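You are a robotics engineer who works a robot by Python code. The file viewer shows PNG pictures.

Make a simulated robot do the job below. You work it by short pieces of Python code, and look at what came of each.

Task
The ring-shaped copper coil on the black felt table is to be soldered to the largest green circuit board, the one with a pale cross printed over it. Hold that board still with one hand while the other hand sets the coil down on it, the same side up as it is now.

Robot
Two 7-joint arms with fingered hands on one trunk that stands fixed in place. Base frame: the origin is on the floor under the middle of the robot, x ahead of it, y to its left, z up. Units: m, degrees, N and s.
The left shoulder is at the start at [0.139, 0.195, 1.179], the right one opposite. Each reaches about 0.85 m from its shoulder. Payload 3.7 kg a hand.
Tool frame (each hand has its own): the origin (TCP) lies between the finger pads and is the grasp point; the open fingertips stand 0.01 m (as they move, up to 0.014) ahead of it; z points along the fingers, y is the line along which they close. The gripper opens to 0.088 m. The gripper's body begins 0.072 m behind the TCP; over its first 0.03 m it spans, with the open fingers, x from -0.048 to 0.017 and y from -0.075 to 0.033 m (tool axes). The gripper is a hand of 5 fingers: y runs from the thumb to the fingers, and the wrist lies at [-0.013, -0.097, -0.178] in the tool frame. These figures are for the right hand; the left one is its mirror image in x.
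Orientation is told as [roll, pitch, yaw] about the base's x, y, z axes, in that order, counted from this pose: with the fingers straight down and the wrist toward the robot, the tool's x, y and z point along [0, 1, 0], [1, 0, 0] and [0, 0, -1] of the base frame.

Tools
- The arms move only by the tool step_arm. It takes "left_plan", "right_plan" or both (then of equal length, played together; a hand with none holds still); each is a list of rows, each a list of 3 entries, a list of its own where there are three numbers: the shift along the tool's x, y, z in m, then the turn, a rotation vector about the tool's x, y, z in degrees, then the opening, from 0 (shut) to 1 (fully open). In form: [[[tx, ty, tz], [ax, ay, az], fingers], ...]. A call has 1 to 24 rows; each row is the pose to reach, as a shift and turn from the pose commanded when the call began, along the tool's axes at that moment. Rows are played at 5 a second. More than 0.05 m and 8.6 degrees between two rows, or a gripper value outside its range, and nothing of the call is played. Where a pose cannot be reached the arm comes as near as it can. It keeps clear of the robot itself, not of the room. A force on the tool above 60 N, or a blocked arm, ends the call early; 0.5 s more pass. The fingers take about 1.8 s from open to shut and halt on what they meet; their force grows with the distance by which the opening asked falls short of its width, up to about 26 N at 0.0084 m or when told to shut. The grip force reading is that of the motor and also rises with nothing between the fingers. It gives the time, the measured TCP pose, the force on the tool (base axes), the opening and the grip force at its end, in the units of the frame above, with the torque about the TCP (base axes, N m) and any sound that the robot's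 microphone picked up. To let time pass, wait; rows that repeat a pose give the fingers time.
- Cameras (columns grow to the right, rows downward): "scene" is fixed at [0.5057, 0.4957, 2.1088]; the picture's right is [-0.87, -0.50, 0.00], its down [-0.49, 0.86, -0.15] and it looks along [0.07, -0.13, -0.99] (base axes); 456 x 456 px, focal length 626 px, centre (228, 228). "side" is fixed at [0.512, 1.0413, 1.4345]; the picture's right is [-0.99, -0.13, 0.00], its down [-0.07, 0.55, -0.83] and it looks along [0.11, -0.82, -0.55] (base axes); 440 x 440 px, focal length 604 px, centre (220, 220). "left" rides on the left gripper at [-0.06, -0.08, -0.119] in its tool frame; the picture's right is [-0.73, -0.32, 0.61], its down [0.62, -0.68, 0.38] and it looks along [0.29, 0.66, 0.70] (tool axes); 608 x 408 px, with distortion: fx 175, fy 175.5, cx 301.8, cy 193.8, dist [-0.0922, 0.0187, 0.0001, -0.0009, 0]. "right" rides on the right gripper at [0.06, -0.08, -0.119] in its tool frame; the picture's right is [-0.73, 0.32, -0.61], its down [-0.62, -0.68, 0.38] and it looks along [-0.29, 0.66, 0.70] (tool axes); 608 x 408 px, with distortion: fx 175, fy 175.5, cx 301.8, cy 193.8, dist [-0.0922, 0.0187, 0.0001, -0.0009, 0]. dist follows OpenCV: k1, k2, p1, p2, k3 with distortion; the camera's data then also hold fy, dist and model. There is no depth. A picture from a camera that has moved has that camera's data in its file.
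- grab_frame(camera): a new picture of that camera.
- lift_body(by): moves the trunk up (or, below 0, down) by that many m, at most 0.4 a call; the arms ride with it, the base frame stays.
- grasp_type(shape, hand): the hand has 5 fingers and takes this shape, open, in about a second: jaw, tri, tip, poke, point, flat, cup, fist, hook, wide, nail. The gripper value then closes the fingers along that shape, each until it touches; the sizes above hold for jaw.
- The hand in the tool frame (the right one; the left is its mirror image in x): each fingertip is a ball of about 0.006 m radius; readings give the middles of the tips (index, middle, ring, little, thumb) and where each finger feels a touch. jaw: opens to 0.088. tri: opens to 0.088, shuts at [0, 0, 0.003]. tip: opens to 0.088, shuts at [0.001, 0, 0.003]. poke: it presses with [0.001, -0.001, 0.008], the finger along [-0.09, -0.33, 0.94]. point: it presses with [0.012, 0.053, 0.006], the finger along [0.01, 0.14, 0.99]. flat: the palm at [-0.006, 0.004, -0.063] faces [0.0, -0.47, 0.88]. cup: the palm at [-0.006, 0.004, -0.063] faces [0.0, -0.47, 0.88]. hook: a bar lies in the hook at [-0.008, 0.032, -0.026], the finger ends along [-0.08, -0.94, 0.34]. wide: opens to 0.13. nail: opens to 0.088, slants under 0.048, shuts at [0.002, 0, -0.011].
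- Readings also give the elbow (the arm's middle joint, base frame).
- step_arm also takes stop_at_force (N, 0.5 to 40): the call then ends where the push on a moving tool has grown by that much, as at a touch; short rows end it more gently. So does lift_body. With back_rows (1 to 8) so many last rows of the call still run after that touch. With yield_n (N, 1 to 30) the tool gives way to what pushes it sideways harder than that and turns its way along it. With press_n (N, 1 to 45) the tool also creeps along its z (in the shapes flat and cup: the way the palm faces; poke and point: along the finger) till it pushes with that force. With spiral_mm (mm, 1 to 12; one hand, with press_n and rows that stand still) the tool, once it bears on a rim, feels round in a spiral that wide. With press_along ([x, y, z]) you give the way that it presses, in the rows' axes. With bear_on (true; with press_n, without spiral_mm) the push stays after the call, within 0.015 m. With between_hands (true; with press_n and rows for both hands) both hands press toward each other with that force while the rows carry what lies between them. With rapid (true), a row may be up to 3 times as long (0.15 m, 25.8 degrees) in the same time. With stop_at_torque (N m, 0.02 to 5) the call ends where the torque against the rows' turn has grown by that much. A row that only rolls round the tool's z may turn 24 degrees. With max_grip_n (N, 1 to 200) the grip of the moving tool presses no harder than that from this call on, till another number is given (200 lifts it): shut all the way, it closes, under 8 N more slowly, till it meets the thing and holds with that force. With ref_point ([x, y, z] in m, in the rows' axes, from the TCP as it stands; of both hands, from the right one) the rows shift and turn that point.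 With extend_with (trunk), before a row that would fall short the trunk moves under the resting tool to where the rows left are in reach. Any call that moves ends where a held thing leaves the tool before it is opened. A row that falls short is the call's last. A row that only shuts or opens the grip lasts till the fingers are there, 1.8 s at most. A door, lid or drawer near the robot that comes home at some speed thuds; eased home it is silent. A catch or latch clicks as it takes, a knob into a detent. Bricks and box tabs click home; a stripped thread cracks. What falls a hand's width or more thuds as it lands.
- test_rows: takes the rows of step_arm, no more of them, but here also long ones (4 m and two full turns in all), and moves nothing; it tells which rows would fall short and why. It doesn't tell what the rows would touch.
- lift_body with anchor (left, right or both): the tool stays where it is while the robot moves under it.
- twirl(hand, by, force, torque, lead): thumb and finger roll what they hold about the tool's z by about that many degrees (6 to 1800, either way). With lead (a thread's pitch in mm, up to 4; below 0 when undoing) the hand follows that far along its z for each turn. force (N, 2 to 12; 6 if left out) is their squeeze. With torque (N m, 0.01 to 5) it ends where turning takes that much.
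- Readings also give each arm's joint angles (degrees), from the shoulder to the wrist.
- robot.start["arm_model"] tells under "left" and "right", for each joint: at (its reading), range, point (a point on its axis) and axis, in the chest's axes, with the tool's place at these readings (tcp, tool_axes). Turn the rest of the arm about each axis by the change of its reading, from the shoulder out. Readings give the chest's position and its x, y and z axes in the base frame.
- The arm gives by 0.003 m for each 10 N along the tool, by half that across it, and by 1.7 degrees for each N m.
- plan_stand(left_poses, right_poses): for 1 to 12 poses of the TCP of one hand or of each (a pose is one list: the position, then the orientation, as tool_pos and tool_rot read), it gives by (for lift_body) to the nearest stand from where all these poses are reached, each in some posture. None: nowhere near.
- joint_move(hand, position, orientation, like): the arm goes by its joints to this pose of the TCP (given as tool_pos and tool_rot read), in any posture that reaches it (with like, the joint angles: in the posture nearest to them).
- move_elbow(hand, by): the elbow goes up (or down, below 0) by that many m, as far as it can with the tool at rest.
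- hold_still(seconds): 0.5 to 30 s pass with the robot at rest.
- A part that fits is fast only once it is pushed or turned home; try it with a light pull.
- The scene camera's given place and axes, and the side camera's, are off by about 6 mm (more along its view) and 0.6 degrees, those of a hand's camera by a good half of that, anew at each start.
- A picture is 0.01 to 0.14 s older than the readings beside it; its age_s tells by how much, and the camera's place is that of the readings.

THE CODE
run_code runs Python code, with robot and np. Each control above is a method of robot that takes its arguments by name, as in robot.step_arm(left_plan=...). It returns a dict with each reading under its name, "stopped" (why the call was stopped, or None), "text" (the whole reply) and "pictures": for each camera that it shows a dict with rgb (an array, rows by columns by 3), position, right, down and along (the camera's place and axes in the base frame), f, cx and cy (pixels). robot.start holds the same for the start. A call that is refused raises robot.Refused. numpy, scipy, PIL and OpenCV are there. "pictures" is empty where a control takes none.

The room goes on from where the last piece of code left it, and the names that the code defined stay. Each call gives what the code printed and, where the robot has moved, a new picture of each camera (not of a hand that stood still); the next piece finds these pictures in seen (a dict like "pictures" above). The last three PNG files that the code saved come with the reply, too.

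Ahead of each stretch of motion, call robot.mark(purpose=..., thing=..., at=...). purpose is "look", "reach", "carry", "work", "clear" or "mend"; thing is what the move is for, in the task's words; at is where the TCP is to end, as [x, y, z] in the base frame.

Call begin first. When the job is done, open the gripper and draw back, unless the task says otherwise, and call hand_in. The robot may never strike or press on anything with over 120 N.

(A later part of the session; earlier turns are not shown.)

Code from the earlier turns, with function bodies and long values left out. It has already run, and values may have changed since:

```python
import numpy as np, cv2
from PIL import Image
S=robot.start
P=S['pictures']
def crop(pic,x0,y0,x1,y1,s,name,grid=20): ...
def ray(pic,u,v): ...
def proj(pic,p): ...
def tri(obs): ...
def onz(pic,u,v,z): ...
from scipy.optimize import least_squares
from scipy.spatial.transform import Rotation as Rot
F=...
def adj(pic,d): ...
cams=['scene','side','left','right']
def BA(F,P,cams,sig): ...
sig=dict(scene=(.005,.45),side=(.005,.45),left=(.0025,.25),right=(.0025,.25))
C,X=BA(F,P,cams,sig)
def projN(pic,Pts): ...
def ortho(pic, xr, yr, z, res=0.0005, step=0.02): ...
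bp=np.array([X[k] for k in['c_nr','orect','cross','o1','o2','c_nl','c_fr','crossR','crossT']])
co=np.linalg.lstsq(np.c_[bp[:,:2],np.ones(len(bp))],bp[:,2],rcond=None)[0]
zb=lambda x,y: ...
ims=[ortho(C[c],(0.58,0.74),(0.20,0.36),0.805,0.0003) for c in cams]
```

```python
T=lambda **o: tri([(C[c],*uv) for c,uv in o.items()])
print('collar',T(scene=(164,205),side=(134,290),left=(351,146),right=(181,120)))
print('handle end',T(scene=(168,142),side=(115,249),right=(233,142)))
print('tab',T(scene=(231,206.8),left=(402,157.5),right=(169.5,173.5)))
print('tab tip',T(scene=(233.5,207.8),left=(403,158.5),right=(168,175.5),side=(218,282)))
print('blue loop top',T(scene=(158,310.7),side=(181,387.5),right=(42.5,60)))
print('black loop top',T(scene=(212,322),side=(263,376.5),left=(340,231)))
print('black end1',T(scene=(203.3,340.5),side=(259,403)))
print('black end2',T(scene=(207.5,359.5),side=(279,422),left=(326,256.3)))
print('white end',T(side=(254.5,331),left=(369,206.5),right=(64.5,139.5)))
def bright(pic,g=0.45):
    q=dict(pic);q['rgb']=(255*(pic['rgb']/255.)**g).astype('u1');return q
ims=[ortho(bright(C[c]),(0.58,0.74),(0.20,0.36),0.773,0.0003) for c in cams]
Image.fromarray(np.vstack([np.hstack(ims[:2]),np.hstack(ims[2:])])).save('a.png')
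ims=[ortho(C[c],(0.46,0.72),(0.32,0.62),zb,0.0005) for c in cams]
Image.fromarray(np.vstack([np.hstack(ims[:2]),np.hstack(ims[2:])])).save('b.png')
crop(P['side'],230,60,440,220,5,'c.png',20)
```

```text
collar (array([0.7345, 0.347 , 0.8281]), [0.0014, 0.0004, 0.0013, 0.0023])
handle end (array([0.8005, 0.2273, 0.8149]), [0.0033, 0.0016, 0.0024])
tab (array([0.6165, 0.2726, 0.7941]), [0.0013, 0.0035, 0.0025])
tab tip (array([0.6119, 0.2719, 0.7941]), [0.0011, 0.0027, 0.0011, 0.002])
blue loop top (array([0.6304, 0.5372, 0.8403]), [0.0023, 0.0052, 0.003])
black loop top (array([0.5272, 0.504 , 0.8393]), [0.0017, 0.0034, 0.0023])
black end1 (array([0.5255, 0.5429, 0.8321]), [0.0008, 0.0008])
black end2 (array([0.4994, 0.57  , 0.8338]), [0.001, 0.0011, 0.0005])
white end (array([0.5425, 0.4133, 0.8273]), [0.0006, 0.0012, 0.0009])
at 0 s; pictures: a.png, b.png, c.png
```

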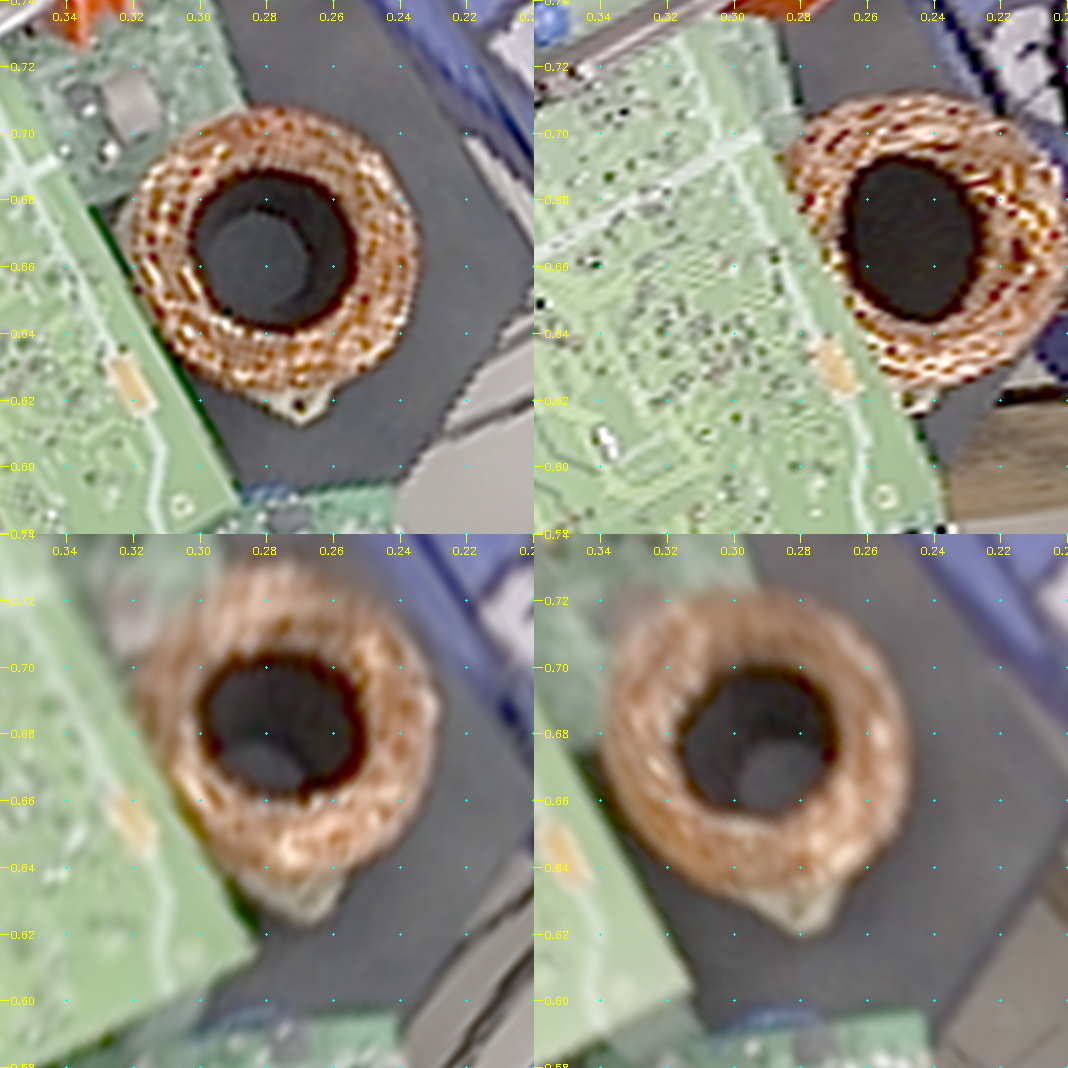

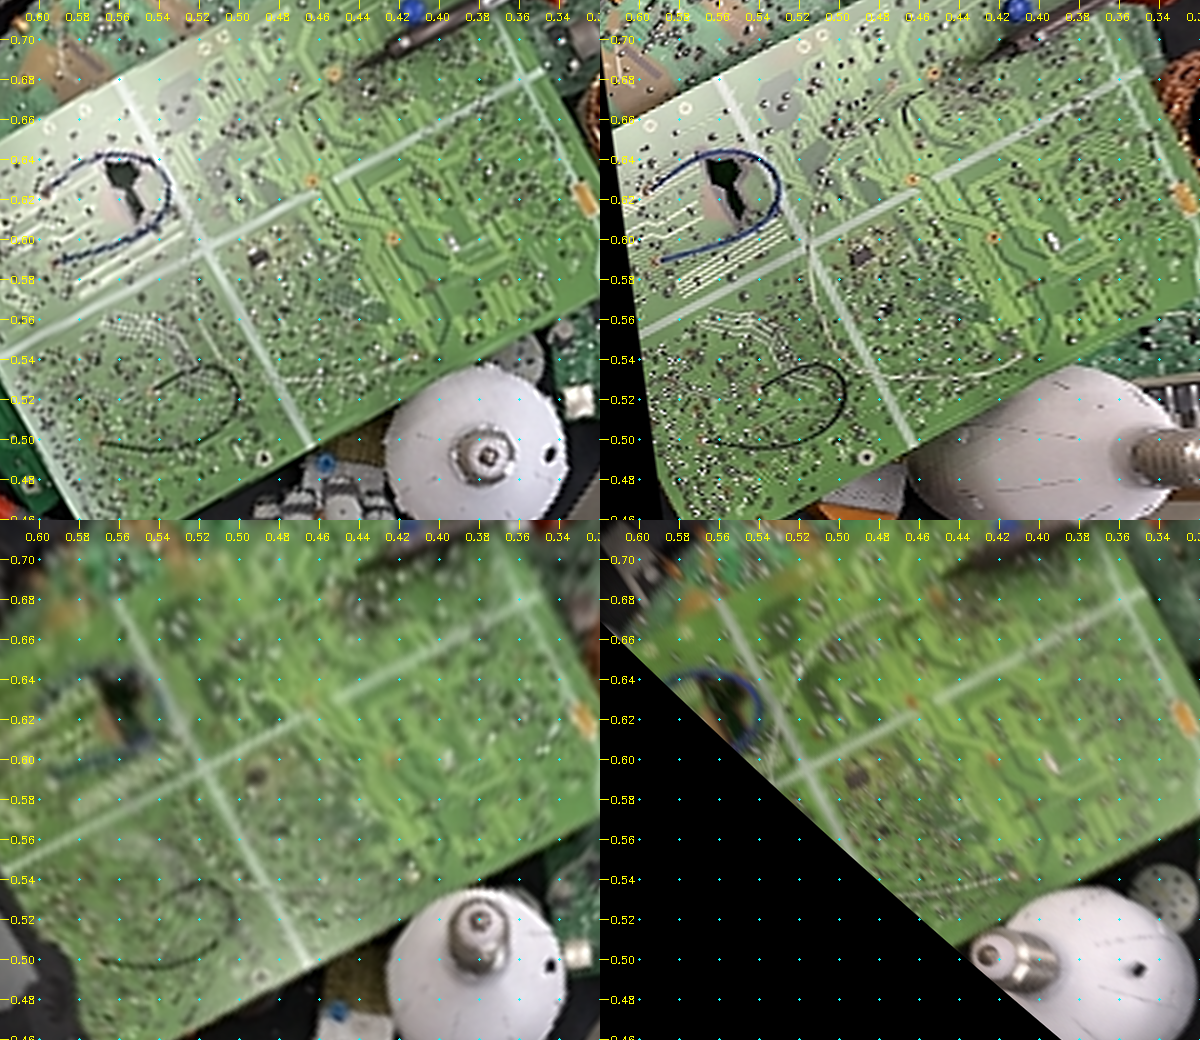

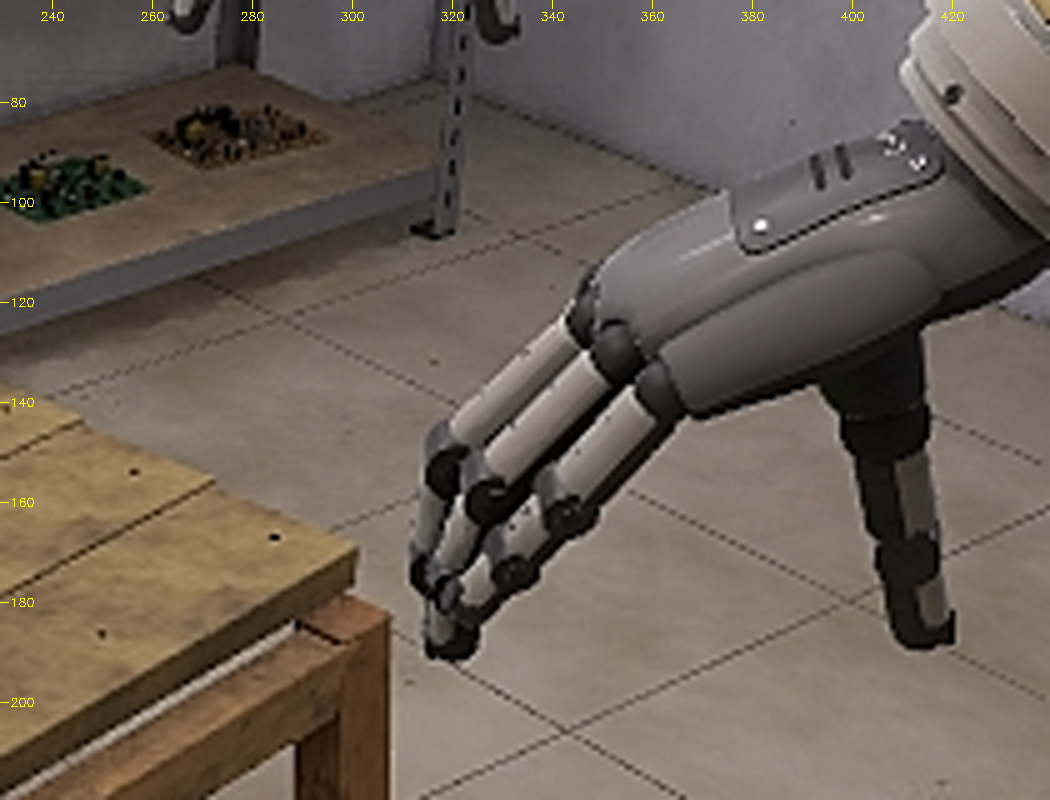

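```python
R0=np.array([[0,1,0],[1,0,0],[0,0,-1.]]).T
def RM(rpy): return Rot.from_euler('xyz',rpy,degrees=True).as_matrix()@R0
def RPY(R): return Rot.from_matrix(R@R0.T).as_euler('xyz',degrees=True)
def ps(l=None,r=None):
    kw={}
    if l: kw['left_poses']=l
    if r: kw['right_poses']=r
    try:
        o=robot.plan_stand(**kw); return o['text']
    except robot.Refused as e: return 'REF '+str(e)
for yaw in (20,28,35,45):
    print('pick',yaw,ps(r=[[0.661,0.283,0.803,0,0,yaw]]))
for p in ([0.62,0.39],[0.60,0.40],[0.60,0.42],[0.59,0.44],[0.60,0.46]):
  for yaw in (28,45,60):
    print('place',p,yaw,ps(r=[[0.661,0.283,0.803,0,0,30],[*p,0.86,0,0,yaw]]))
```

```text
pick 20 by: -0.2
pick 28 by: -0.2
pick 35 by: -0.2
pick 45 by: -0.2
place [0.62, 0.39] 28 by: None
place [0.62, 0.39] 45 by: None
place [0.62, 0.39] 60 by: None
place [0.6, 0.4] 28 by: None
place [0.6, 0.4] 45 by: None
place [0.6, 0.4] 60 by: None
place [0.6, 0.42] 28 by: None
place [0.6, 0.42] 45 by: None
place [0.6, 0.42] 60 by: None
place [0.59, 0.44] 28 by: None
place [0.59, 0.44] 45 by: None
place [0.59, 0.44] 60 by: None
place [0.6, 0.46] 28 by: None
place [0.6, 0.46] 45 by: None
place [0.6, 0.46] 60 by: None
at 0 s; pictures: scene, side
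```

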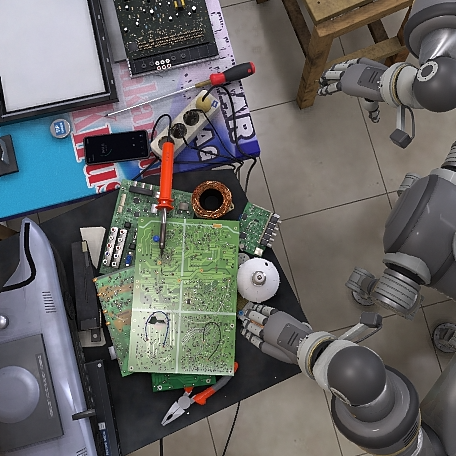

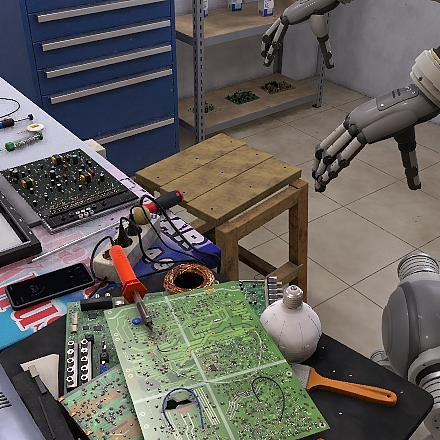

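```python
crop(bright(P['left'],0.5),320,150,420,290,8,'a.png',10)
crop(bright(P['right'],0.5),70,100,220,200,8,'b.png',10)
crop(bright(P['scene'],0.6),80,170,250,400,5,'c.png',10)
print('dk corner1',T(scene=(153,391),left=(290,264)) )
print('far board c',T(scene=(93,279),side=(58,399),right=(60.5,40)))
print('far board or2',T(scene=(98.5,294),side=(72.5,414),right=(82,48)))
print('farright c',T(scene=(122,178.5),side=(67,302),right=(213,118)))
print('rca',T(scene=(112.7,229),side=(70.5,342.5)))
print('rca2',T(scene=(104.5,261),side=(69,378.5)))
print('rca3',T(scene=(113.5,263.3),side=(83.5,377.5)))
for yaw in (0,15,30):
    print('L pick',yaw,ps(l=[[0.661,0.283,0.803,0,0,yaw],[0.661,0.283,0.95,0,0,yaw],[0.60,0.47,0.86,0,0,yaw]]))
for p in ([0.61,0.33],[0.62,0.36],[0.62,0.39],[0.65,0.38]):
    for pitch in (0,-15,-30,-45):
        print('R hold',p,pitch,ps(r=[[*p,0.83,0,pitch,48]]))
```

```text
dk corner1 (array([0.5532, 0.6853, 0.8189]), [0.0099, 0.0099])
far board c (array([0.7497, 0.573 , 0.8367]), [0.0372, 0.0227, 0.0546])
far board or2 (array([0.7453, 0.5802, 0.8188]), [0.0151, 0.0096, 0.0229])
farright c (array([0.8543, 0.3347, 0.7788]), [0.002, 0.0004, 0.0019])
rca (array([0.8079, 0.4416, 0.7995]), [0.0003, 0.0003])
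rca2 (array([0.787 , 0.5076, 0.7996]), [0.0005, 0.0005])
rca3 (array([0.7685, 0.5022, 0.7982]), [0.0005, 0.0005])
L pick 0 by: 0.0
L pick 15 by: 0.0
L pick 30 by: 0.0
R hold [0.61, 0.33] 0 by: -0.1
R hold [0.61, 0.33] -15 by: -0.2
R hold [0.61, 0.33] -30 by: -0.1
R hold [0.61, 0.33] -45 by: -0.1
R hold [0.62, 0.36] 0 by: None
R hold [0.62, 0.36] -15 by: -0.2
R hold [0.62, 0.36] -30 by: -0.2
R hold [0.62, 0.36] -45 by: -0.2
R hold [0.62, 0.39] 0 by: None
R hold [0.62, 0.39] -15 by: None
R hold [0.62, 0.39] -30 by: -0.2
R hold [0.62, 0.39] -45 by: -0.2
R hold [0.65, 0.38] 0 by: None
R hold [0.65, 0.38] -15 by: -0.1
R hold [0.65, 0.38] -30 by: -0.2
R hold [0.65, 0.38] -45 by: -0.2
at 0 s; pictures: scene, side, a.png, b.png, c.png
```

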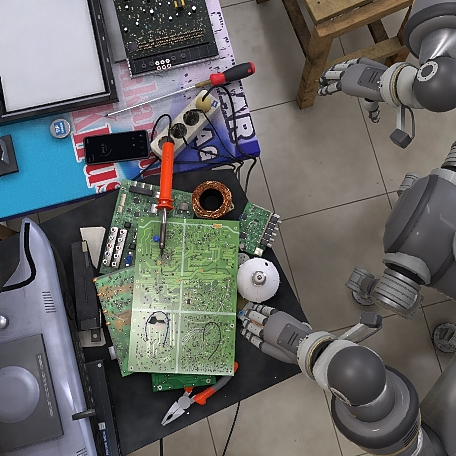

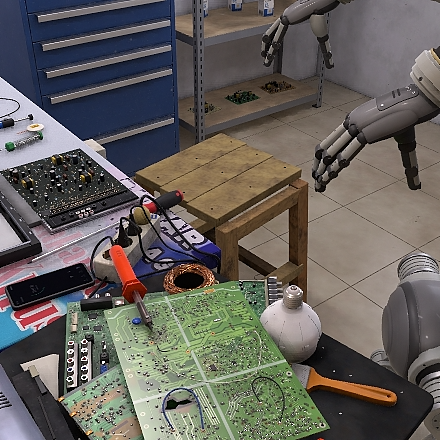

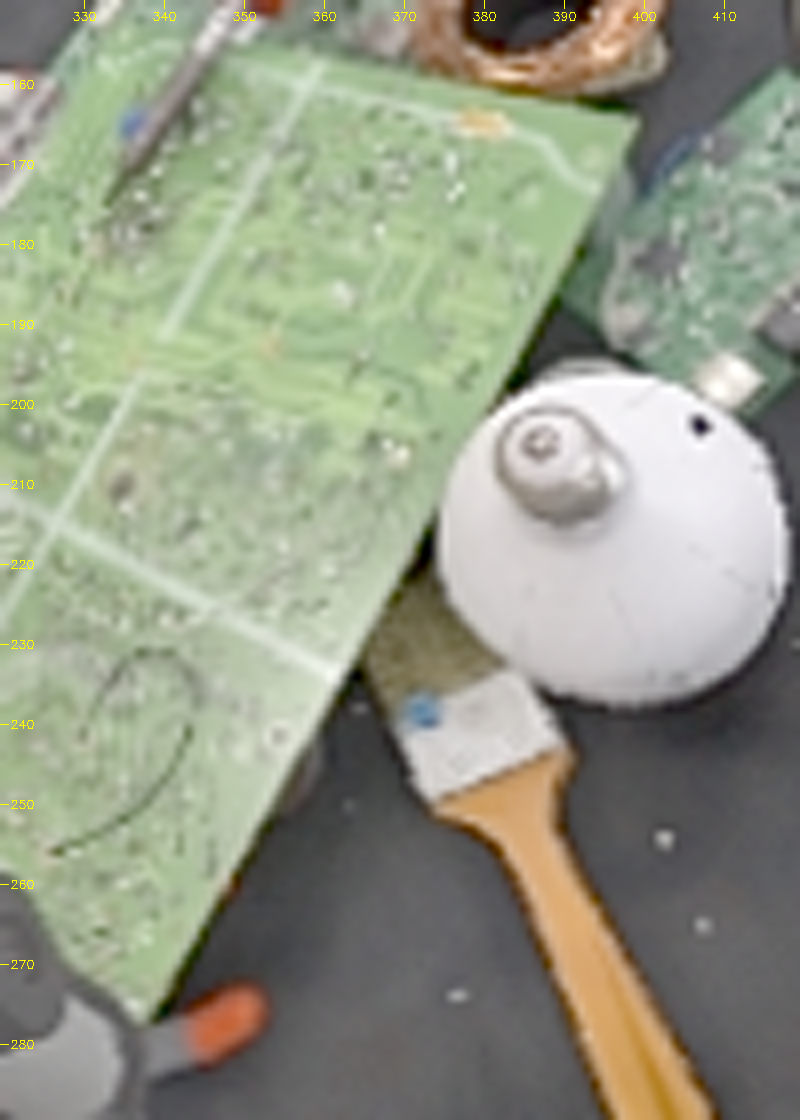

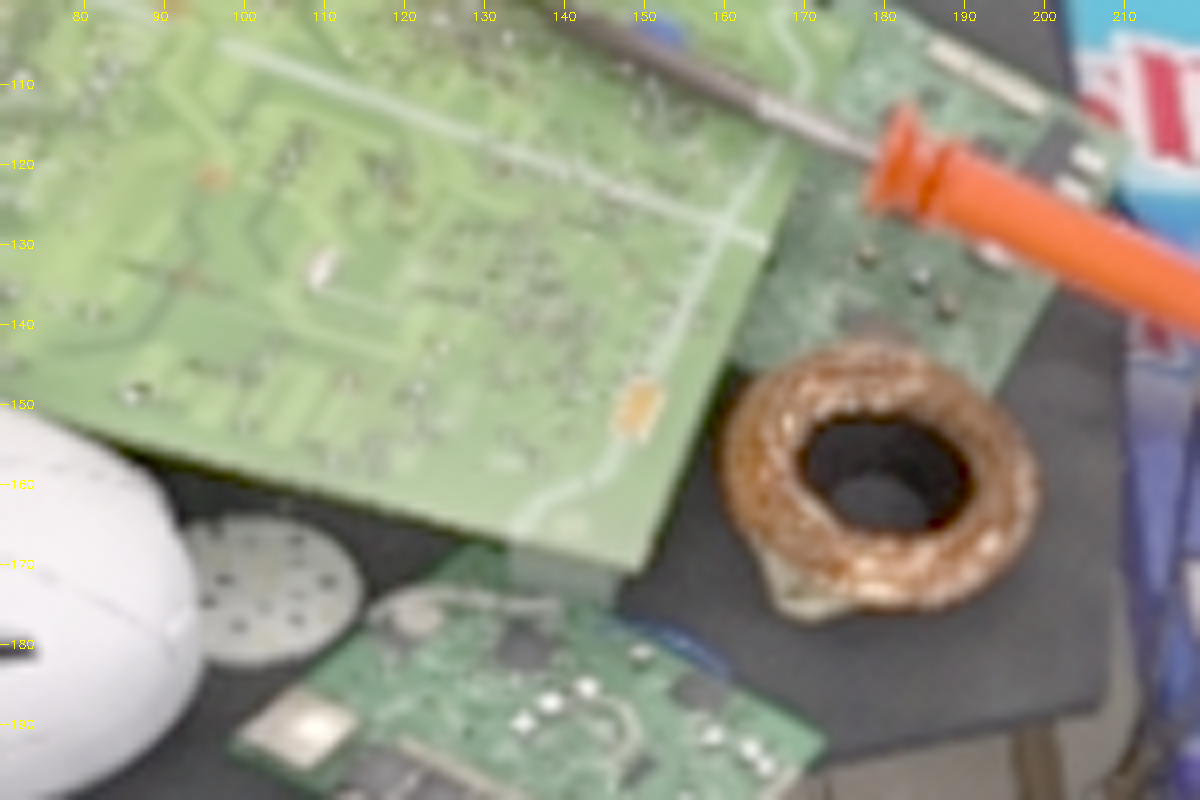

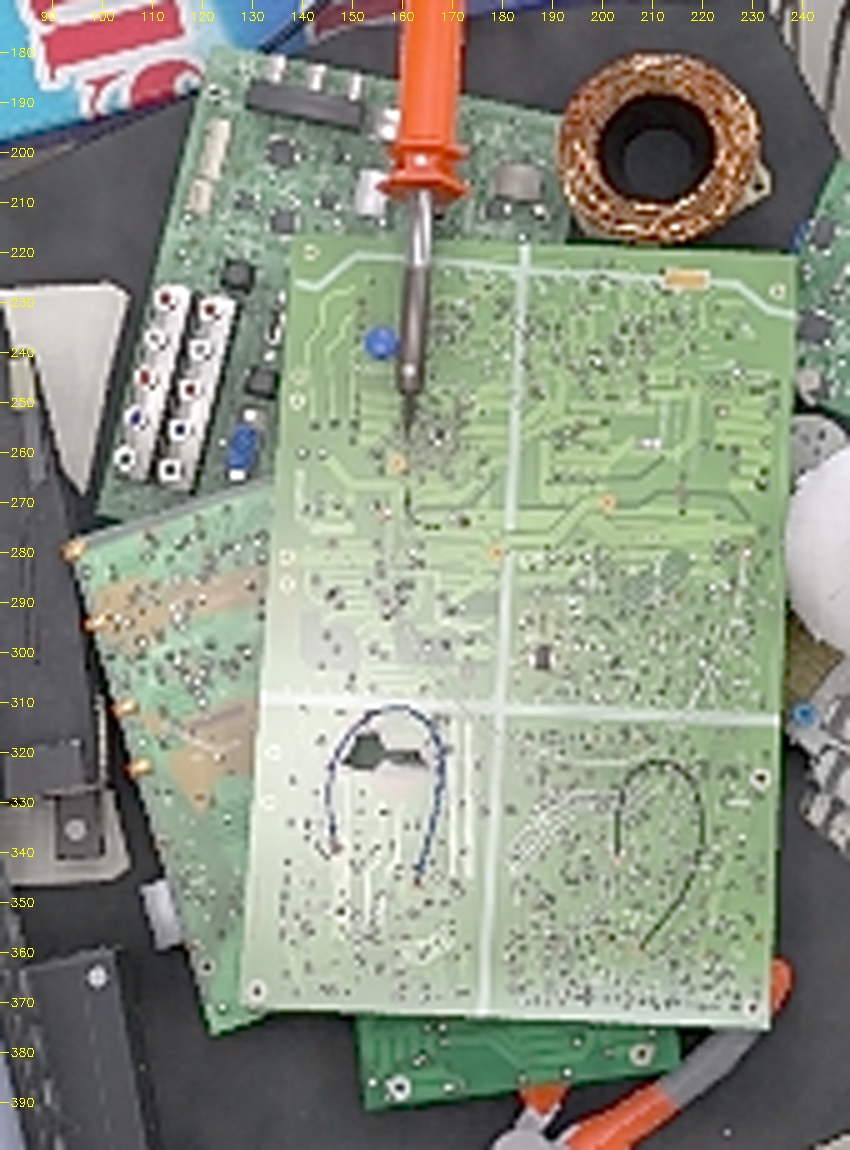

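```python
Lp=[[0.661,0.283,0.803,0,0,26],[0.661,0.283,0.90,0,0,26],[0.595,0.45,0.90,0,0,15],[0.595,0.45,0.855,0,0,15]]
for p in ([0.605,0.34],[0.61,0.355],[0.61,0.37]):
  for pitch in (-10,-20,-30):
    print(p,pitch,[(yaw,ps(l=Lp,r=[[*p,0.83,0,pitch,yaw],[*p,0.87,0,pitch,yaw]])) for yaw in (45,60,75,90)])
print(onz(C['scene'],302,375,0.773))
```

```text
[0.605, 0.34] -10 [(45, 'by: -0.1'), (60, 'by: -0.2'), (75, 'by: -0.2'), (90, 'by: -0.2')]
[0.605, 0.34] -20 [(45, 'by: -0.1'), (60, 'by: -0.1'), (75, 'by: -0.2'), (90, 'by: -0.2')]
[0.605, 0.34] -30 [(45, 'by: -0.1'), (60, 'by: -0.1'), (75, 'by: -0.2'), (90, 'by: -0.2')]
[0.61, 0.355] -10 [(45, 'by: -0.1'), (60, 'by: -0.2'), (75, 'by: -0.2'), (90, 'by: -0.2')]
[0.61, 0.355] -20 [(45, 'by: -0.2'), (60, 'by: -0.2'), (75, 'by: -0.2'), (90, 'by: -0.2')]
[0.61, 0.355] -30 [(45, 'by: -0.1'), (60, 'by: -0.2'), (75, 'by: -0.2'), (90, 'by: -0.2')]
[0.61, 0.37] -10 [(45, 'by: -0.1'), (60, 'by: -0.1'), (75, 'by: -0.1'), (90, 'by: -0.2')]
[0.61, 0.37] -20 [(45, 'by: -0.1'), (60, 'by: -0.2'), (75, 'by: -0.2'), (90, 'by: -0.2')]
[0.61, 0.37] -30 [(45, 'by: -0.2'), (60, 'by: -0.2'), (75, 'by: -0.2'), (90, 'by: -0.2')]
[0.3129 0.5025 0.773 ]
at 0 s; pictures: scene, side
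```

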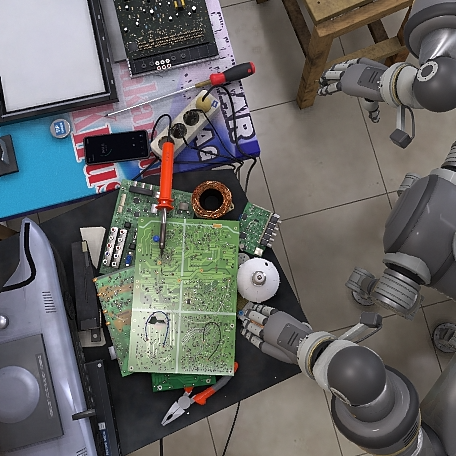

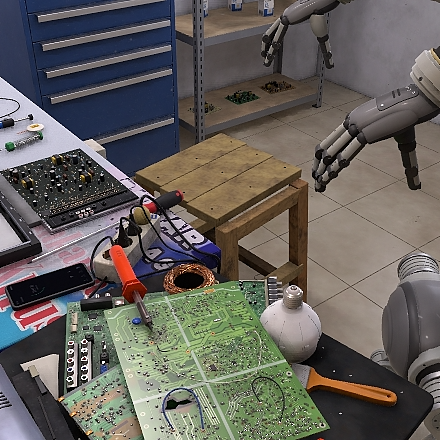

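```python
AM=S['arm_model']
def fk(side,q,chest_p,chest_R):
    m=AM[side];R=np.eye(3);t=np.zeros(3);pts=[]
    for a,p,q0,qi in zip(m['axis'],m['point'],m['at'],q):
        a=np.array(a)/np.linalg.norm(a);p=np.array(p)
        pts.append(chest_p+chest_R@(R@p+t))
        Ri=Rot.from_rotvec(a*np.radians(qi-q0)).as_matrix()
        t=t+R@(p-Ri@p);R=R@Ri
    return chest_p+chest_R@(R@np.array(m['tcp'])+t),chest_R@R@np.array(m['tool_axes']).T,np.array(pts)
cp0=np.array(S['chest position']);cR0=np.array(S['chest axes']).T
def ik(side,p,rpy,cp,cR,q0,w=0.002):
    rg=np.array(AM[side]['range']);Rt=RM(rpy);q0=np.array(q0,float)
    def r(q):
        a,b,_=fk(side,q,cp,cR)
        return np.r_[(a-p)*1000,np.degrees(Rot.from_matrix(b@Rt.T).as_rotvec())*2,w*(q-q0)]
    s=least_squares(r,np.clip(q0,rg[:,0]+1.01,rg[:,1]-1.01),bounds=(rg[:,0]+1,rg[:,1]-1))
    return s.x,np.linalg.norm(s.fun[:6]),fk(side,s.x,cp,cR)[2]
for dz in (0,-0.1,-0.15,-0.2):
    cp=cp0+[0,0,dz];print('dz',dz)
    for p,rpy in [([0.61,0.355,0.83],[0,-19,45]),([0.61,0.355,0.83],[0,-19,60]),([0.605,0.34,0.83],[0,0,45])]:
        q,e,pts=ik('right',np.array(p),rpy,cp,cR0,S['right_joint angles']);print(' R',p,rpy,q.round(0),round(e,2),'elbow',pts[3],'wrist',pts[5])
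    q=S['left_joint angles']
    for l in Lp:
        q,e,pts=ik('left',np.array(l[:3]),l[3:],cp,cR0,q);print(' L',l,q.round(0),round(e,2),'elbow',pts[3],'wrist',pts[5])
```

```text
dz 0
 R [0.61, 0.355, 0.83] [0, -19, 45] [  77.  -22.  -90.   48. -161.   34. -127.] 3.52 elbow [ 0.397  -0.0437  1.031 ] wrist [0.5124 0.2348 0.9645]
 R [0.61, 0.355, 0.83] [0, -19, 60] [  80.  -22.  -91.   42. -129.   23. -163.] 0.01 elbow [ 0.4036 -0.0437  1.0432] wrist [0.5462 0.2192 0.9666]
 R [0.605, 0.34, 0.83] [0, 0, 45] [  83.  -22.  -90.   47. -136.   42. -143.] 17.77 elbow [ 0.4094 -0.0436  1.055 ] wrist [0.5344 0.2326 0.9974]
 L [0.661, 0.283, 0.803, 0, 0, 26] [ 38.  20. -10.  95.   2. -81.  35.] 0.0 elbow [0.2763 0.3013 0.8943] wrist [0.5684 0.2519 0.9808]
 L [0.661, 0.283, 0.9, 0, 0, 26] [ 45.  21.  -9. 103.   5. -96.  33.] 0.0 elbow [0.3111 0.3096 0.9174] wrist [0.5684 0.2519 1.0778]
 L [0.595, 0.45, 0.9, 0, 0, 15] [ 32.  35.  16. 103.  29. -87.   7.] 0.0 elbow [0.2327 0.3917 0.927 ] wrist [0.4982 0.4371 1.0778]
 L [0.595, 0.45, 0.855, 0, 0, 15] [ 28.  33.  16. 100.  27. -81.   6.] 0.0 elbow [0.2189 0.3807 0.9142] wrist [0.4982 0.4371 1.0328]
dz -0.1
 R [0.61, 0.355, 0.83] [0, -19, 45] [  96.  -20.  -98.   59. -144.   42. -119.] 0.0 elbow [ 0.4351 -0.0541  1.016 ] wrist [0.5132 0.2404 0.9666]
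 R [0.61, 0.355, 0.83] [0, -19, 60] [  94.  -18.  -94.   57. -126.   31. -150.] 0.0 elbow [ 0.4391 -0.0675  1.0071] wrist [0.5462 0.2192 0.9666]
 R [0.605, 0.34, 0.83] [0, 0, 45] [  96.  -22.  -90.   53. -123.   52. -142.] 10.31 elbow [ 0.4312 -0.0436  1.0223] wrist [0.54   0.2444 1.001 ]
 L [0.661, 0.283, 0.803, 0, 0, 26] [ 46.  25. -12. 103.   8. -96.  36.] 0.0 elbow [0.312  0.327  0.8263] wrist [0.5684 0.2519 0.9808]
 L [0.661, 0.283, 0.9, 0, 0, 26] [  58.   25.  -11.  106.   11. -110.   34.] 0.0 elbow [0.3577 0.3293 0.866 ] wrist [0.5684 0.2519 1.0778]
 L [0.595, 0.45, 0.9, 0, 0, 15] [  44.   38.   16.  106.   31. -102.    8.] 0.0 elbow [0.2785 0.407  0.8631] wrist [0.4982 0.4371 1.0778]
 L [0.595, 0.45, 0.855, 0, 0, 15] [ 38.  36.  17. 105.  30. -96.   7.] 0.0 elbow [0.2585 0.397  0.8425] wrist [0.4982 0.4371 1.0328]
dz -0.15
 R [0.61, 0.355, 0.83] [0, -19, 45] [ 100.  -19.  -93.   63. -140.   46. -123.] 0.0 elbow [ 0.4416 -0.0589  0.9906] wrist [0.5132 0.2404 0.9666]
 R [0.61, 0.355, 0.83] [0, -19, 60] [  97.  -17.  -88.   60. -124.   37. -152.] 0.0 elbow [ 0.4451 -0.0723  0.9762] wrist [0.5462 0.2192 0.9666]
 R [0.605, 0.34, 0.83] [0, 0, 45] [ 103.  -22.  -90.   54. -116.   54. -142.] 9.02 elbow [ 0.436  -0.0436  1.0089] wrist [0.5408 0.2466 1.0016]
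 L [0.661, 0.283, 0.803, 0, 0, 26] [  52.   26.  -13.  105.   11. -103.   37.] 0.0 elbow [0.3342 0.3359 0.7983] wrist [0.5684 0.2519 0.9808]
 L [0.661, 0.283, 0.9, 0, 0, 26] [  66.   30.  -17.  105.   19. -114.   39.] 0.0 elbow [0.3773 0.3538 0.858 ] wrist [0.5684 0.2519 1.0778]
 L [0.595, 0.45, 0.9, 0, 0, 15] [  50.   45.   11.  105.   37. -106.   13.] 0.0 elbow [0.2903 0.4315 0.8497] wrist [0.4982 0.4371 1.0778]
 L [0.595, 0.45, 0.855, 0, 0, 15] [  43.   43.   13.  106.   35. -100.   12.] 0.0 elbow [0.2701 0.4237 0.8253] wrist [0.4982 0.4371 1.0328]
dz -0.2
 R [0.61, 0.355, 0.83] [0, -19, 45] [ 105.  -19.  -89.   64. -135.   50. -127.] 0.0 elbow [ 0.4444 -0.0605  0.9645] wrist [0.5132 0.2404 0.9666]
 R [0.61, 0.355, 0.83] [0, -19, 60] [ 101.  -17.  -83.   61. -121.   42. -154.] 0.0 elbow [ 0.4481 -0.0727  0.9462] wrist [0.5462 0.2192 0.9666]
 R [0.605, 0.34, 0.83] [0, 0, 45] [ 111.  -22.  -90.   54. -109.   56. -143.] 8.95 elbow [ 0.4363 -0.0436  0.9957] wrist [0.5408 0.2467 1.0014]
 L [0.661, 0.283, 0.803, 0, 0, 26] [-50. 125.  61. 106.  62. -69.  85.] 0.0 elbow [0.3419 0.4505 1.0479] wrist [0.5684 0.2519 0.9808]
 L [0.661, 0.283, 0.9, 0, 0, 26] [-41. 126.  65. 103.  72. -77.  76.] 0.0 elbow [0.3303 0.4482 1.0816] wrist [0.5684 0.2519 1.0778]
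 L [0.595, 0.45, 0.9, 0, 0, 15] [-37.  98.  67. 103.  76. -71.  38.] 0.0 elbow [0.2075 0.5191 1.0142] wrist [0.4982 0.4371 1.0778]
 L [0.595, 0.45, 0.855, 0, 0, 15] [-41.  97.  64. 105.  72. -66.  41.] 0.0 elbow [0.2026 0.521  1.0037] wrist [0.4982 0.4371 1.0328]
at 0 s; pictures: none, as the robot has not moved
```

```python
from scipy.spatial.transform import Slerp
from scipy.interpolate import CubicSpline, PchipInterpolator
def show(o,sides=('left','right')):
    print('t',o['time'],'stopped',o['stopped'])
    for k,v in o.items():
        if any(k.startswith(s) for s in sides) or k.startswith('chest') or 'sound' in k: print(' ',k,v)
def pose(o,s): return np.array(o[s+'_tool_pos'],float),RM(o[s+'_tool_rot'])
def rows(p0,R0_,pts,Rs,gs):
    return [[(R0_.T@(p-p0)).round(5).tolist(),np.degrees(Rot.from_matrix(R0_.T@R).as_rotvec()).round(3).tolist(),float(g)] for p,R,g in zip(pts,Rs,gs)]
def path(p0,Ra,way,Rb,g0,g1,n,ease=0.6,rot_end=1.0):
    W=np.array([p0]+[np.array(w,float) for w in way])
    d=np.r_[0,np.cumsum(np.linalg.norm(np.diff(W,axis=0),axis=1))];d/=d[-1]
    f=PchipInterpolator(d,W) if len(W)>2 else (lambda s:W[0]+np.outer(s,W[1]-W[0]))
    u=np.arange(1,n+1)/n; s=(1-ease)*u+ease*(3*u*u-2*u**3)
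    sl=Slerp([0,1],Rot.from_matrix([Ra,Rb]))
    return f(s),sl(np.clip(s/rot_end,0,1)).as_matrix(),g0+(g1-g0)*s
robot.mark(purpose='reach',thing='copper coil',at=[0.661,0.283,0.804])
o=robot.lift_body(by=-0.1);show(o)
o=robot.grasp_type(shape='wide',hand='left');show(o,('left',))
```

```text
t 1.8 stopped None
  left_tool_pos [0.4219, 0.4487, 1.01]
  left_tool_rot [0.1, -0.1, 0.1]
  left_ft_force [-0.6, -0.4, 0.2]
  left_moment [0.01, -0.01, -0.01]
  left_width 0.0877
  left_finger_force 0.1
  left_shape jaw
  left_fingertips [[-0.0055, 0.0494, 0.0021], [0.0091, 0.05, 0.0031], [0.0227, 0.0496, -0.0001], [0.0358, 0.0479, -0.0164], [0.0006, -0.0499, 0.0005]]
  left_joint angles [17.5, 55.8, 76.6, 133.7, 87.0, -114.3, 11.1]
  left_elbow [0.1779, 0.4854, 0.9169]
  right_tool_pos [0.5128, 0.0773, 0.9995]
  right_tool_rot [0.1, 1.4, 0.1]
  right_ft_force [0.5, 0.9, 0.2]
  right_moment [-0.01, -0.02, 0.01]
  right_width 0.0875
  right_finger_force 0.1
  right_shape jaw
  right_fingertips [[0.0051, 0.049, 0.002], [-0.008, 0.05, 0.0031], [-0.0225, 0.0496, 0.0002], [-0.0363, 0.0483, -0.0164], [-0.0001, -0.0506, 0.001]]
  right_joint angles [133.4, 7.5, -74.6, 126.3, -107.6, 114.6, -69.0]
  right_elbow [0.5536, -0.2074, 1.1268]
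  chest position [0.2046, 0.0005, 1.0864]
  chest axes [[0.8095, 0.0001, -0.5871], [0.0, 1.0, 0.0002], [0.5871, -0.0001, 0.8095]]
t 2.7 stopped None
  left_tool_pos [0.425, 0.4488, 1.0073]
  left_tool_rot [0.1, 0.0, 0.1]
  left_ft_force [-0.8, 0.5, 0.6]
  left_moment [-0.02, -0.02, 0.0]
  left_width 0.1291
  left_finger_force 0.1
  left_shape wide
  left_fingertips [[-0.0047, 0.0691, -0.0105], [0.0102, 0.0704, -0.0099], [0.0226, 0.0696, -0.0127], [0.0382, 0.0626, -0.0293], [0.0014, -0.07, -0.0126]]
  left_joint angles [17.5, 55.8, 76.5, 133.7, 86.9, -114.1, 11.1]
  left_elbow [0.1797, 0.4871, 0.9174]
  chest position [0.2073, 0.0006, 1.0848]
  chest axes [[0.8076, 0.0, -0.5898], [0.0, 1.0, 0.0], [0.5898, 0.0, 0.8076]]
at 3 s; pictures: scene, right, left, side
```

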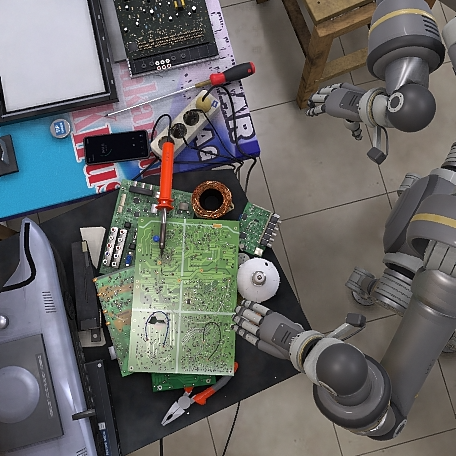

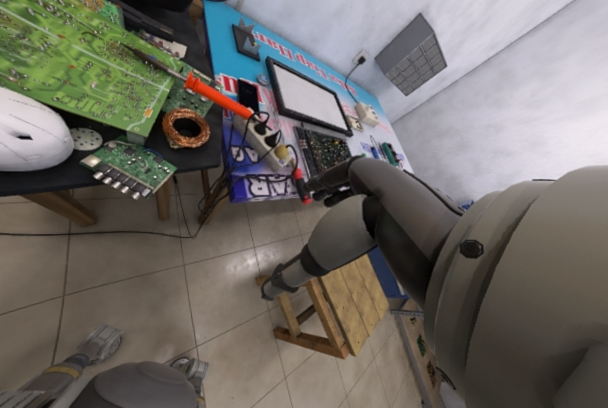

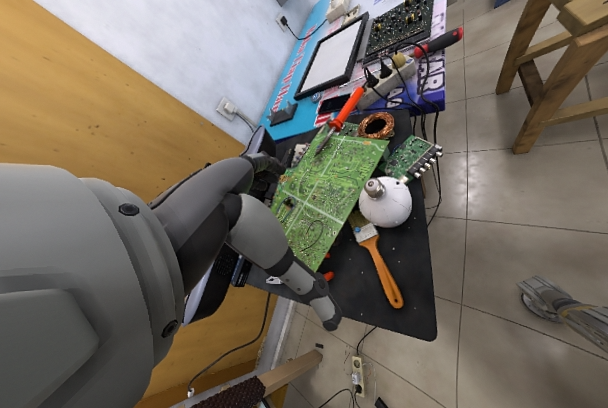

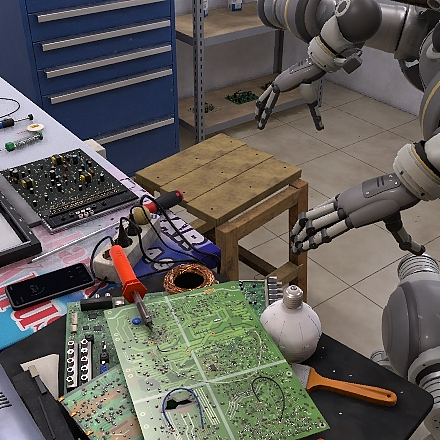

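```python
cp=np.array(o['chest position']);cR=np.array(o['chest axes']).T
P1=dict(seen)
for p,rpy in [([0.61,0.355,0.83],[0,-19,45]),([0.61,0.355,0.83],[0,-19,60]),([0.61,0.355,0.90],[0,-19,60]),([0.605,0.35,0.83],[0,0,55])]:
    q,e,pts=ik('right',np.array(p),rpy,cp,cR,o['right_joint angles']);print(' R',p,rpy,q.round(0),round(e,2),'elbow',pts[3],'wrist',pts[5])
q=o['left_joint angles']
for l in [[0.55,0.36,0.96,0,0,14],[0.661,0.283,0.88,0,0,26]]+Lp:
    q,e,pts=ik('left',np.array(l[:3]),l[3:],cp,cR,q);print(' L',l,q.round(0),round(e,2),'elbow',pts[3],'wrist',pts[5])
pL,RL=pose(o,'left')
Rg=RM([0,0,26])
pre=np.array([0.661,0.283,0.875])-0.003*Rg[:,0]
pts,Rs,gs=path(pL,RL,[[0.56,0.355,0.965],pre],Rg,1.0,0.82,12)
plan=rows(pL,RL,pts,Rs,gs)
print(pts)
print(robot.test_rows(left_plan=plan)['text'])
crop(bright(P1['right'],0.6),60,70,240,210,6,'a.png',10)
crop(bright(P1['left'],0.6),300,95,440,270,6,'b.png',10)
```

```text
R [0.61, 0.355, 0.83] [0, -19, 45] [ 121.  -19. -104.   79. -149.   52.  -99.] 0.0 elbow [ 0.5272 -0.0592  1.0396] wrist [0.5132 0.2404 0.9667]
 R [0.61, 0.355, 0.83] [0, -19, 60] [ 120.  -15. -103.   78. -142.   38. -117.] 0.0 elbow [ 0.5356 -0.0819  1.0338] wrist [0.5461 0.2192 0.9667]
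 R [0.61, 0.355, 0.9] [0, -19, 60] [ 125.  -13.  -95.   81. -134.   43. -124.] 0.0 elbow [ 0.5401 -0.0881  1.0646] wrist [0.5461 0.2192 1.0367]
 R [0.605, 0.35, 0.83] [0, 0, 55] [ 115.  -22.  -90.   65. -123.   59. -141.] 0.03 elbow [ 0.5154 -0.042   1.0166] wrist [0.5597 0.2634 1.0079]
 L [0.55, 0.36, 0.96, 0, 0, 14] [  6.  80.  50. 139.  68. -87.  53.] 0.0 elbow [0.2234 0.5275 1.0346] wrist [0.453  0.3488 1.1378]
 L [0.661, 0.283, 0.88, 0, 0, 26] [-24. 117.  52. 125.  56. -73.  94.] 0.0 elbow [0.3808 0.4823 1.1414] wrist [0.5684 0.2518 1.0578]
 L [0.661, 0.283, 0.803, 0, 0, 26] [-35. 119.  49. 122.  44. -67. 102.] 0.0 elbow [0.402  0.475  1.1142] wrist [0.5684 0.2518 0.9808]
 L [0.661, 0.283, 0.9, 0, 0, 26] [-23. 116.  54. 125.  59. -75.  92.] 0.0 elbow [0.3763 0.4839 1.1448] wrist [0.5684 0.2518 1.0778]
 L [0.595, 0.45, 0.9, 0, 0, 15] [-22.  80.  63. 121.  64. -67.  41.] 0.0 elbow [0.205  0.5281 1.0452] wrist [0.4982 0.4371 1.0778]
 L [0.595, 0.45, 0.855, 0, 0, 15] [-25.  80.  57. 121.  59. -60.  45.] 0.0 elbow [0.2033 0.5278 1.0434] wrist [0.4982 0.4371 1.0328]
[[0.4376 0.4402 1.0059]
 [0.4558 0.4278 1.0028]
 [0.478  0.4125 0.9974]
 [0.5028 0.3953 0.9895]
 [0.5288 0.3771 0.9793]
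 [0.5548 0.3587 0.9675]
 [0.5797 0.3409 0.9538]
 [0.6028 0.3242 0.9369]
 [0.6232 0.3093 0.9185]
 [0.6403 0.2967 0.9008]
 [0.6535 0.2869 0.8857]
 [0.6623 0.2803 0.875 ]]
every row is in reach
left fingertips at the last pose, as now bent (base frame): [[0.726, 0.306, 0.886], [0.721, 0.319, 0.885], [0.715, 0.332, 0.888], [0.702, 0.342, 0.904], [0.598, 0.251, 0.887]]
at 3 s; pictures: scene, side, a.png, b.png
```

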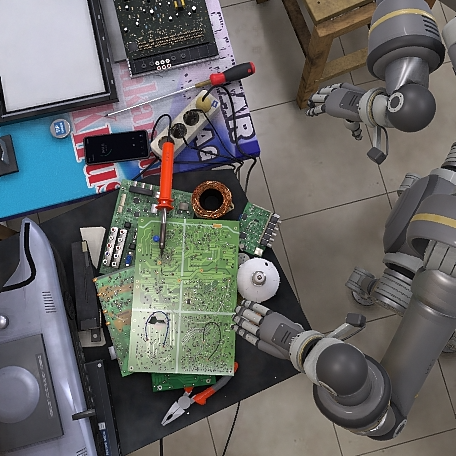

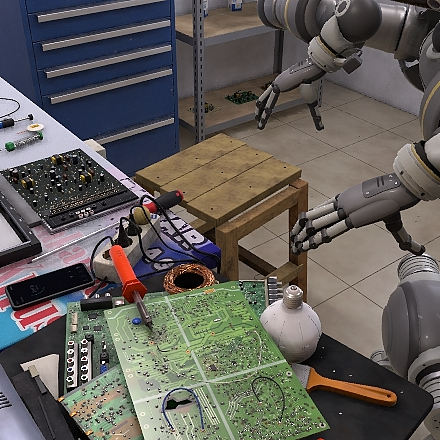

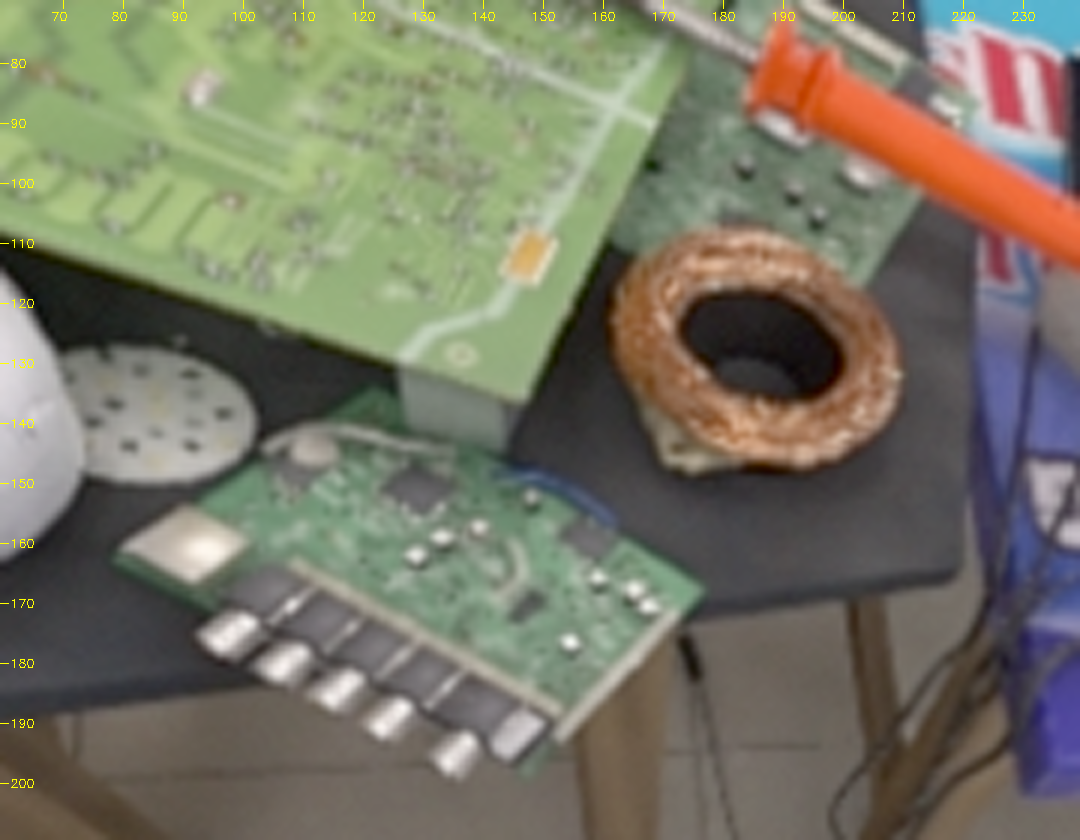

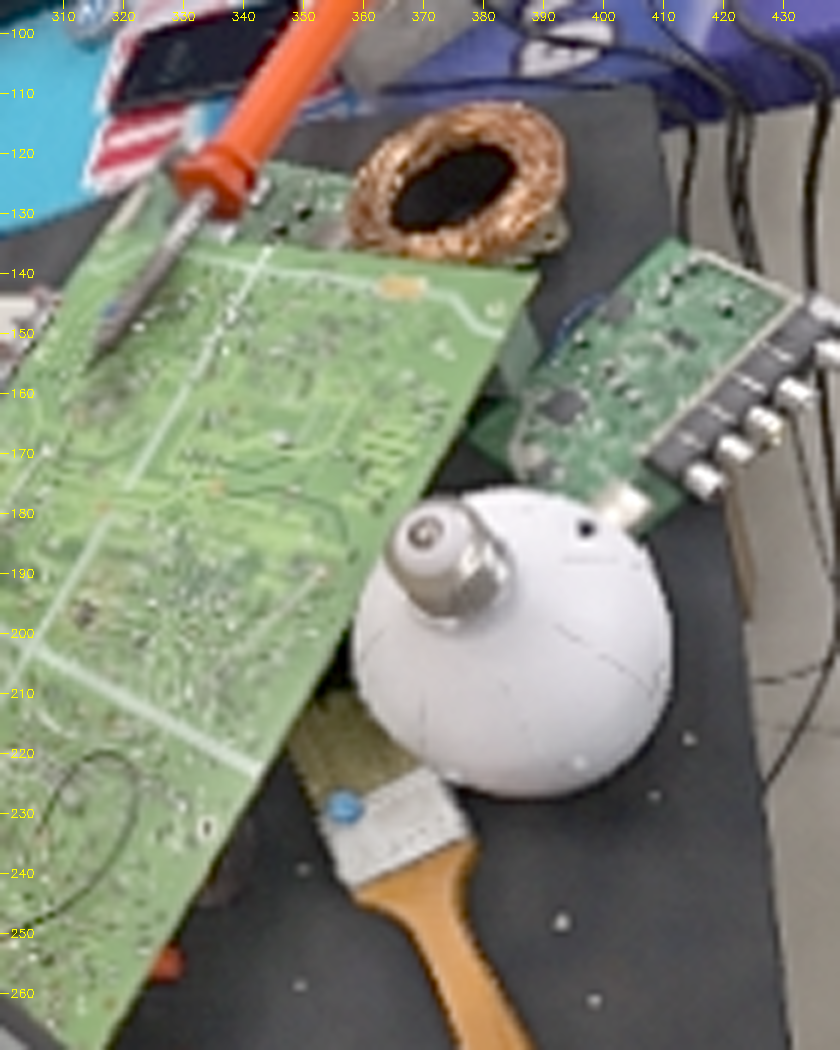

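```python
o=robot.step_arm(left_plan=plan);show(o,('left',))
cmdL=(pts[-1].copy(),Rs[-1].copy())
P2=dict(o['pictures'])
print(P2.keys())
```

```text
t 6.3 stopped None
  left_tool_pos [0.6611, 0.2816, 0.8744]
  left_tool_rot [-0.2, -0.1, 26.0]
  left_ft_force [-0.2, 0.4, 0.0]
  left_moment [0.0, 0.02, 0.04]
  left_width 0.106
  left_finger_force 0.1
  left_shape wide
  left_fingertips [[-0.0053, 0.0594, -0.003], [0.0084, 0.0582, -0.001], [0.0235, 0.0598, -0.0049], [0.0361, 0.057, -0.0228], [-0.0001, -0.0601, -0.0038]]
  left_joint angles [-18.0, 119.2, 44.4, 125.1, 56.3, -69.2, 97.2]
  left_elbow [0.3838, 0.4727, 1.1558]
  left joints allow a turn about the tool's z of [240.0, -100.0]
  chest position [0.2081, -0.0006, 1.0837]
  chest axes [[0.8018, 0.0, -0.5976], [0.0, 1.0, 0.0], [0.5976, 0.0, 0.8018]]
dict_keys([])
at 6 s; pictures: scene, left, side
```

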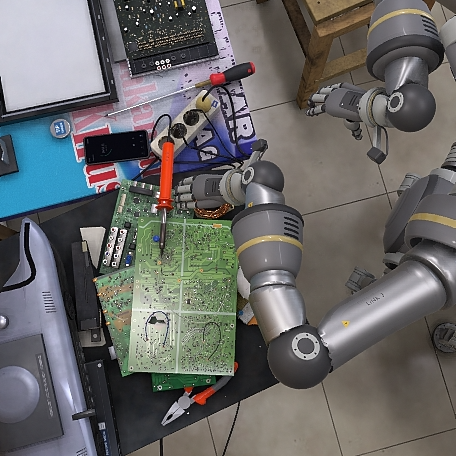

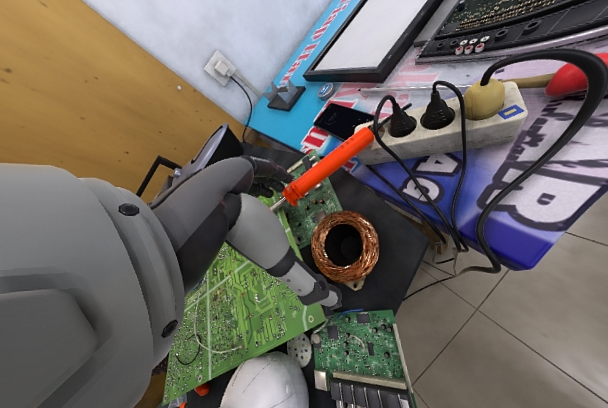

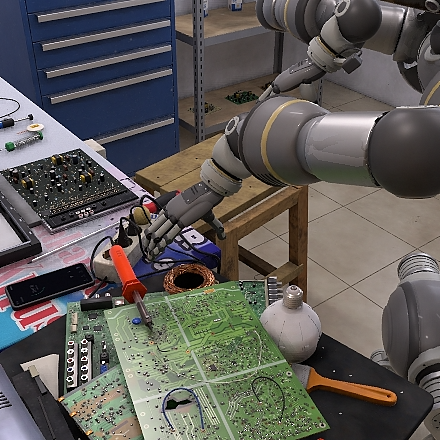

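```python
P2=dict(seen)
def torus_overlay(pic,c,Rm,r,box,s,name=None):
    x0,y0,x1,y1=box
    im=cv2.resize(pic['rgb'][y0:y1,x0:x1],None,fx=s,fy=s,interpolation=cv2.INTER_CUBIC).copy()
    a,b=np.meshgrid(np.linspace(0,2*np.pi,720),np.linspace(0,2*np.pi,120))
    Pt=np.stack([c[0]+(Rm+r*np.cos(b))*np.cos(a),c[1]+(Rm+r*np.cos(b))*np.sin(a),c[2]+r*np.sin(b)],-1)
    u,v=projN(pic,Pt);m=np.zeros(im.shape[:2],'u1')
    U=((u-x0+.5)*s).astype(int).clip(0,m.shape[1]-1);V=((v-y0+.5)*s).astype(int).clip(0,m.shape[0]-1);m[V,U]=255
    m=cv2.morphologyEx(m,cv2.MORPH_CLOSE,np.ones((7,7),'u1'))
    cs,_=cv2.findContours(m,cv2.RETR_LIST,cv2.CHAIN_APPROX_NONE);cv2.drawContours(im,cs,-1,(0,255,255),1)
    return im
c=[0.661,0.283,0.8045]
ims=[torus_overlay(P2['left'],c,0.0325,0.009,(300,200,390,300),6),torus_overlay(P1['right'],c,0.0325,0.009,(155,92,215,159),9)[:600]]
Image.fromarray(np.hstack(ims)).save('a.png')
crop(P2['left'],260,160,420,360,6,'b.png',10)
Image.fromarray(ortho(P2['left'],(0.56,0.78),(0.18,0.40),0.8045,0.00025)).save('c.png')
```

```text
at 6 s; pictures: a.png, b.png, c.png
```

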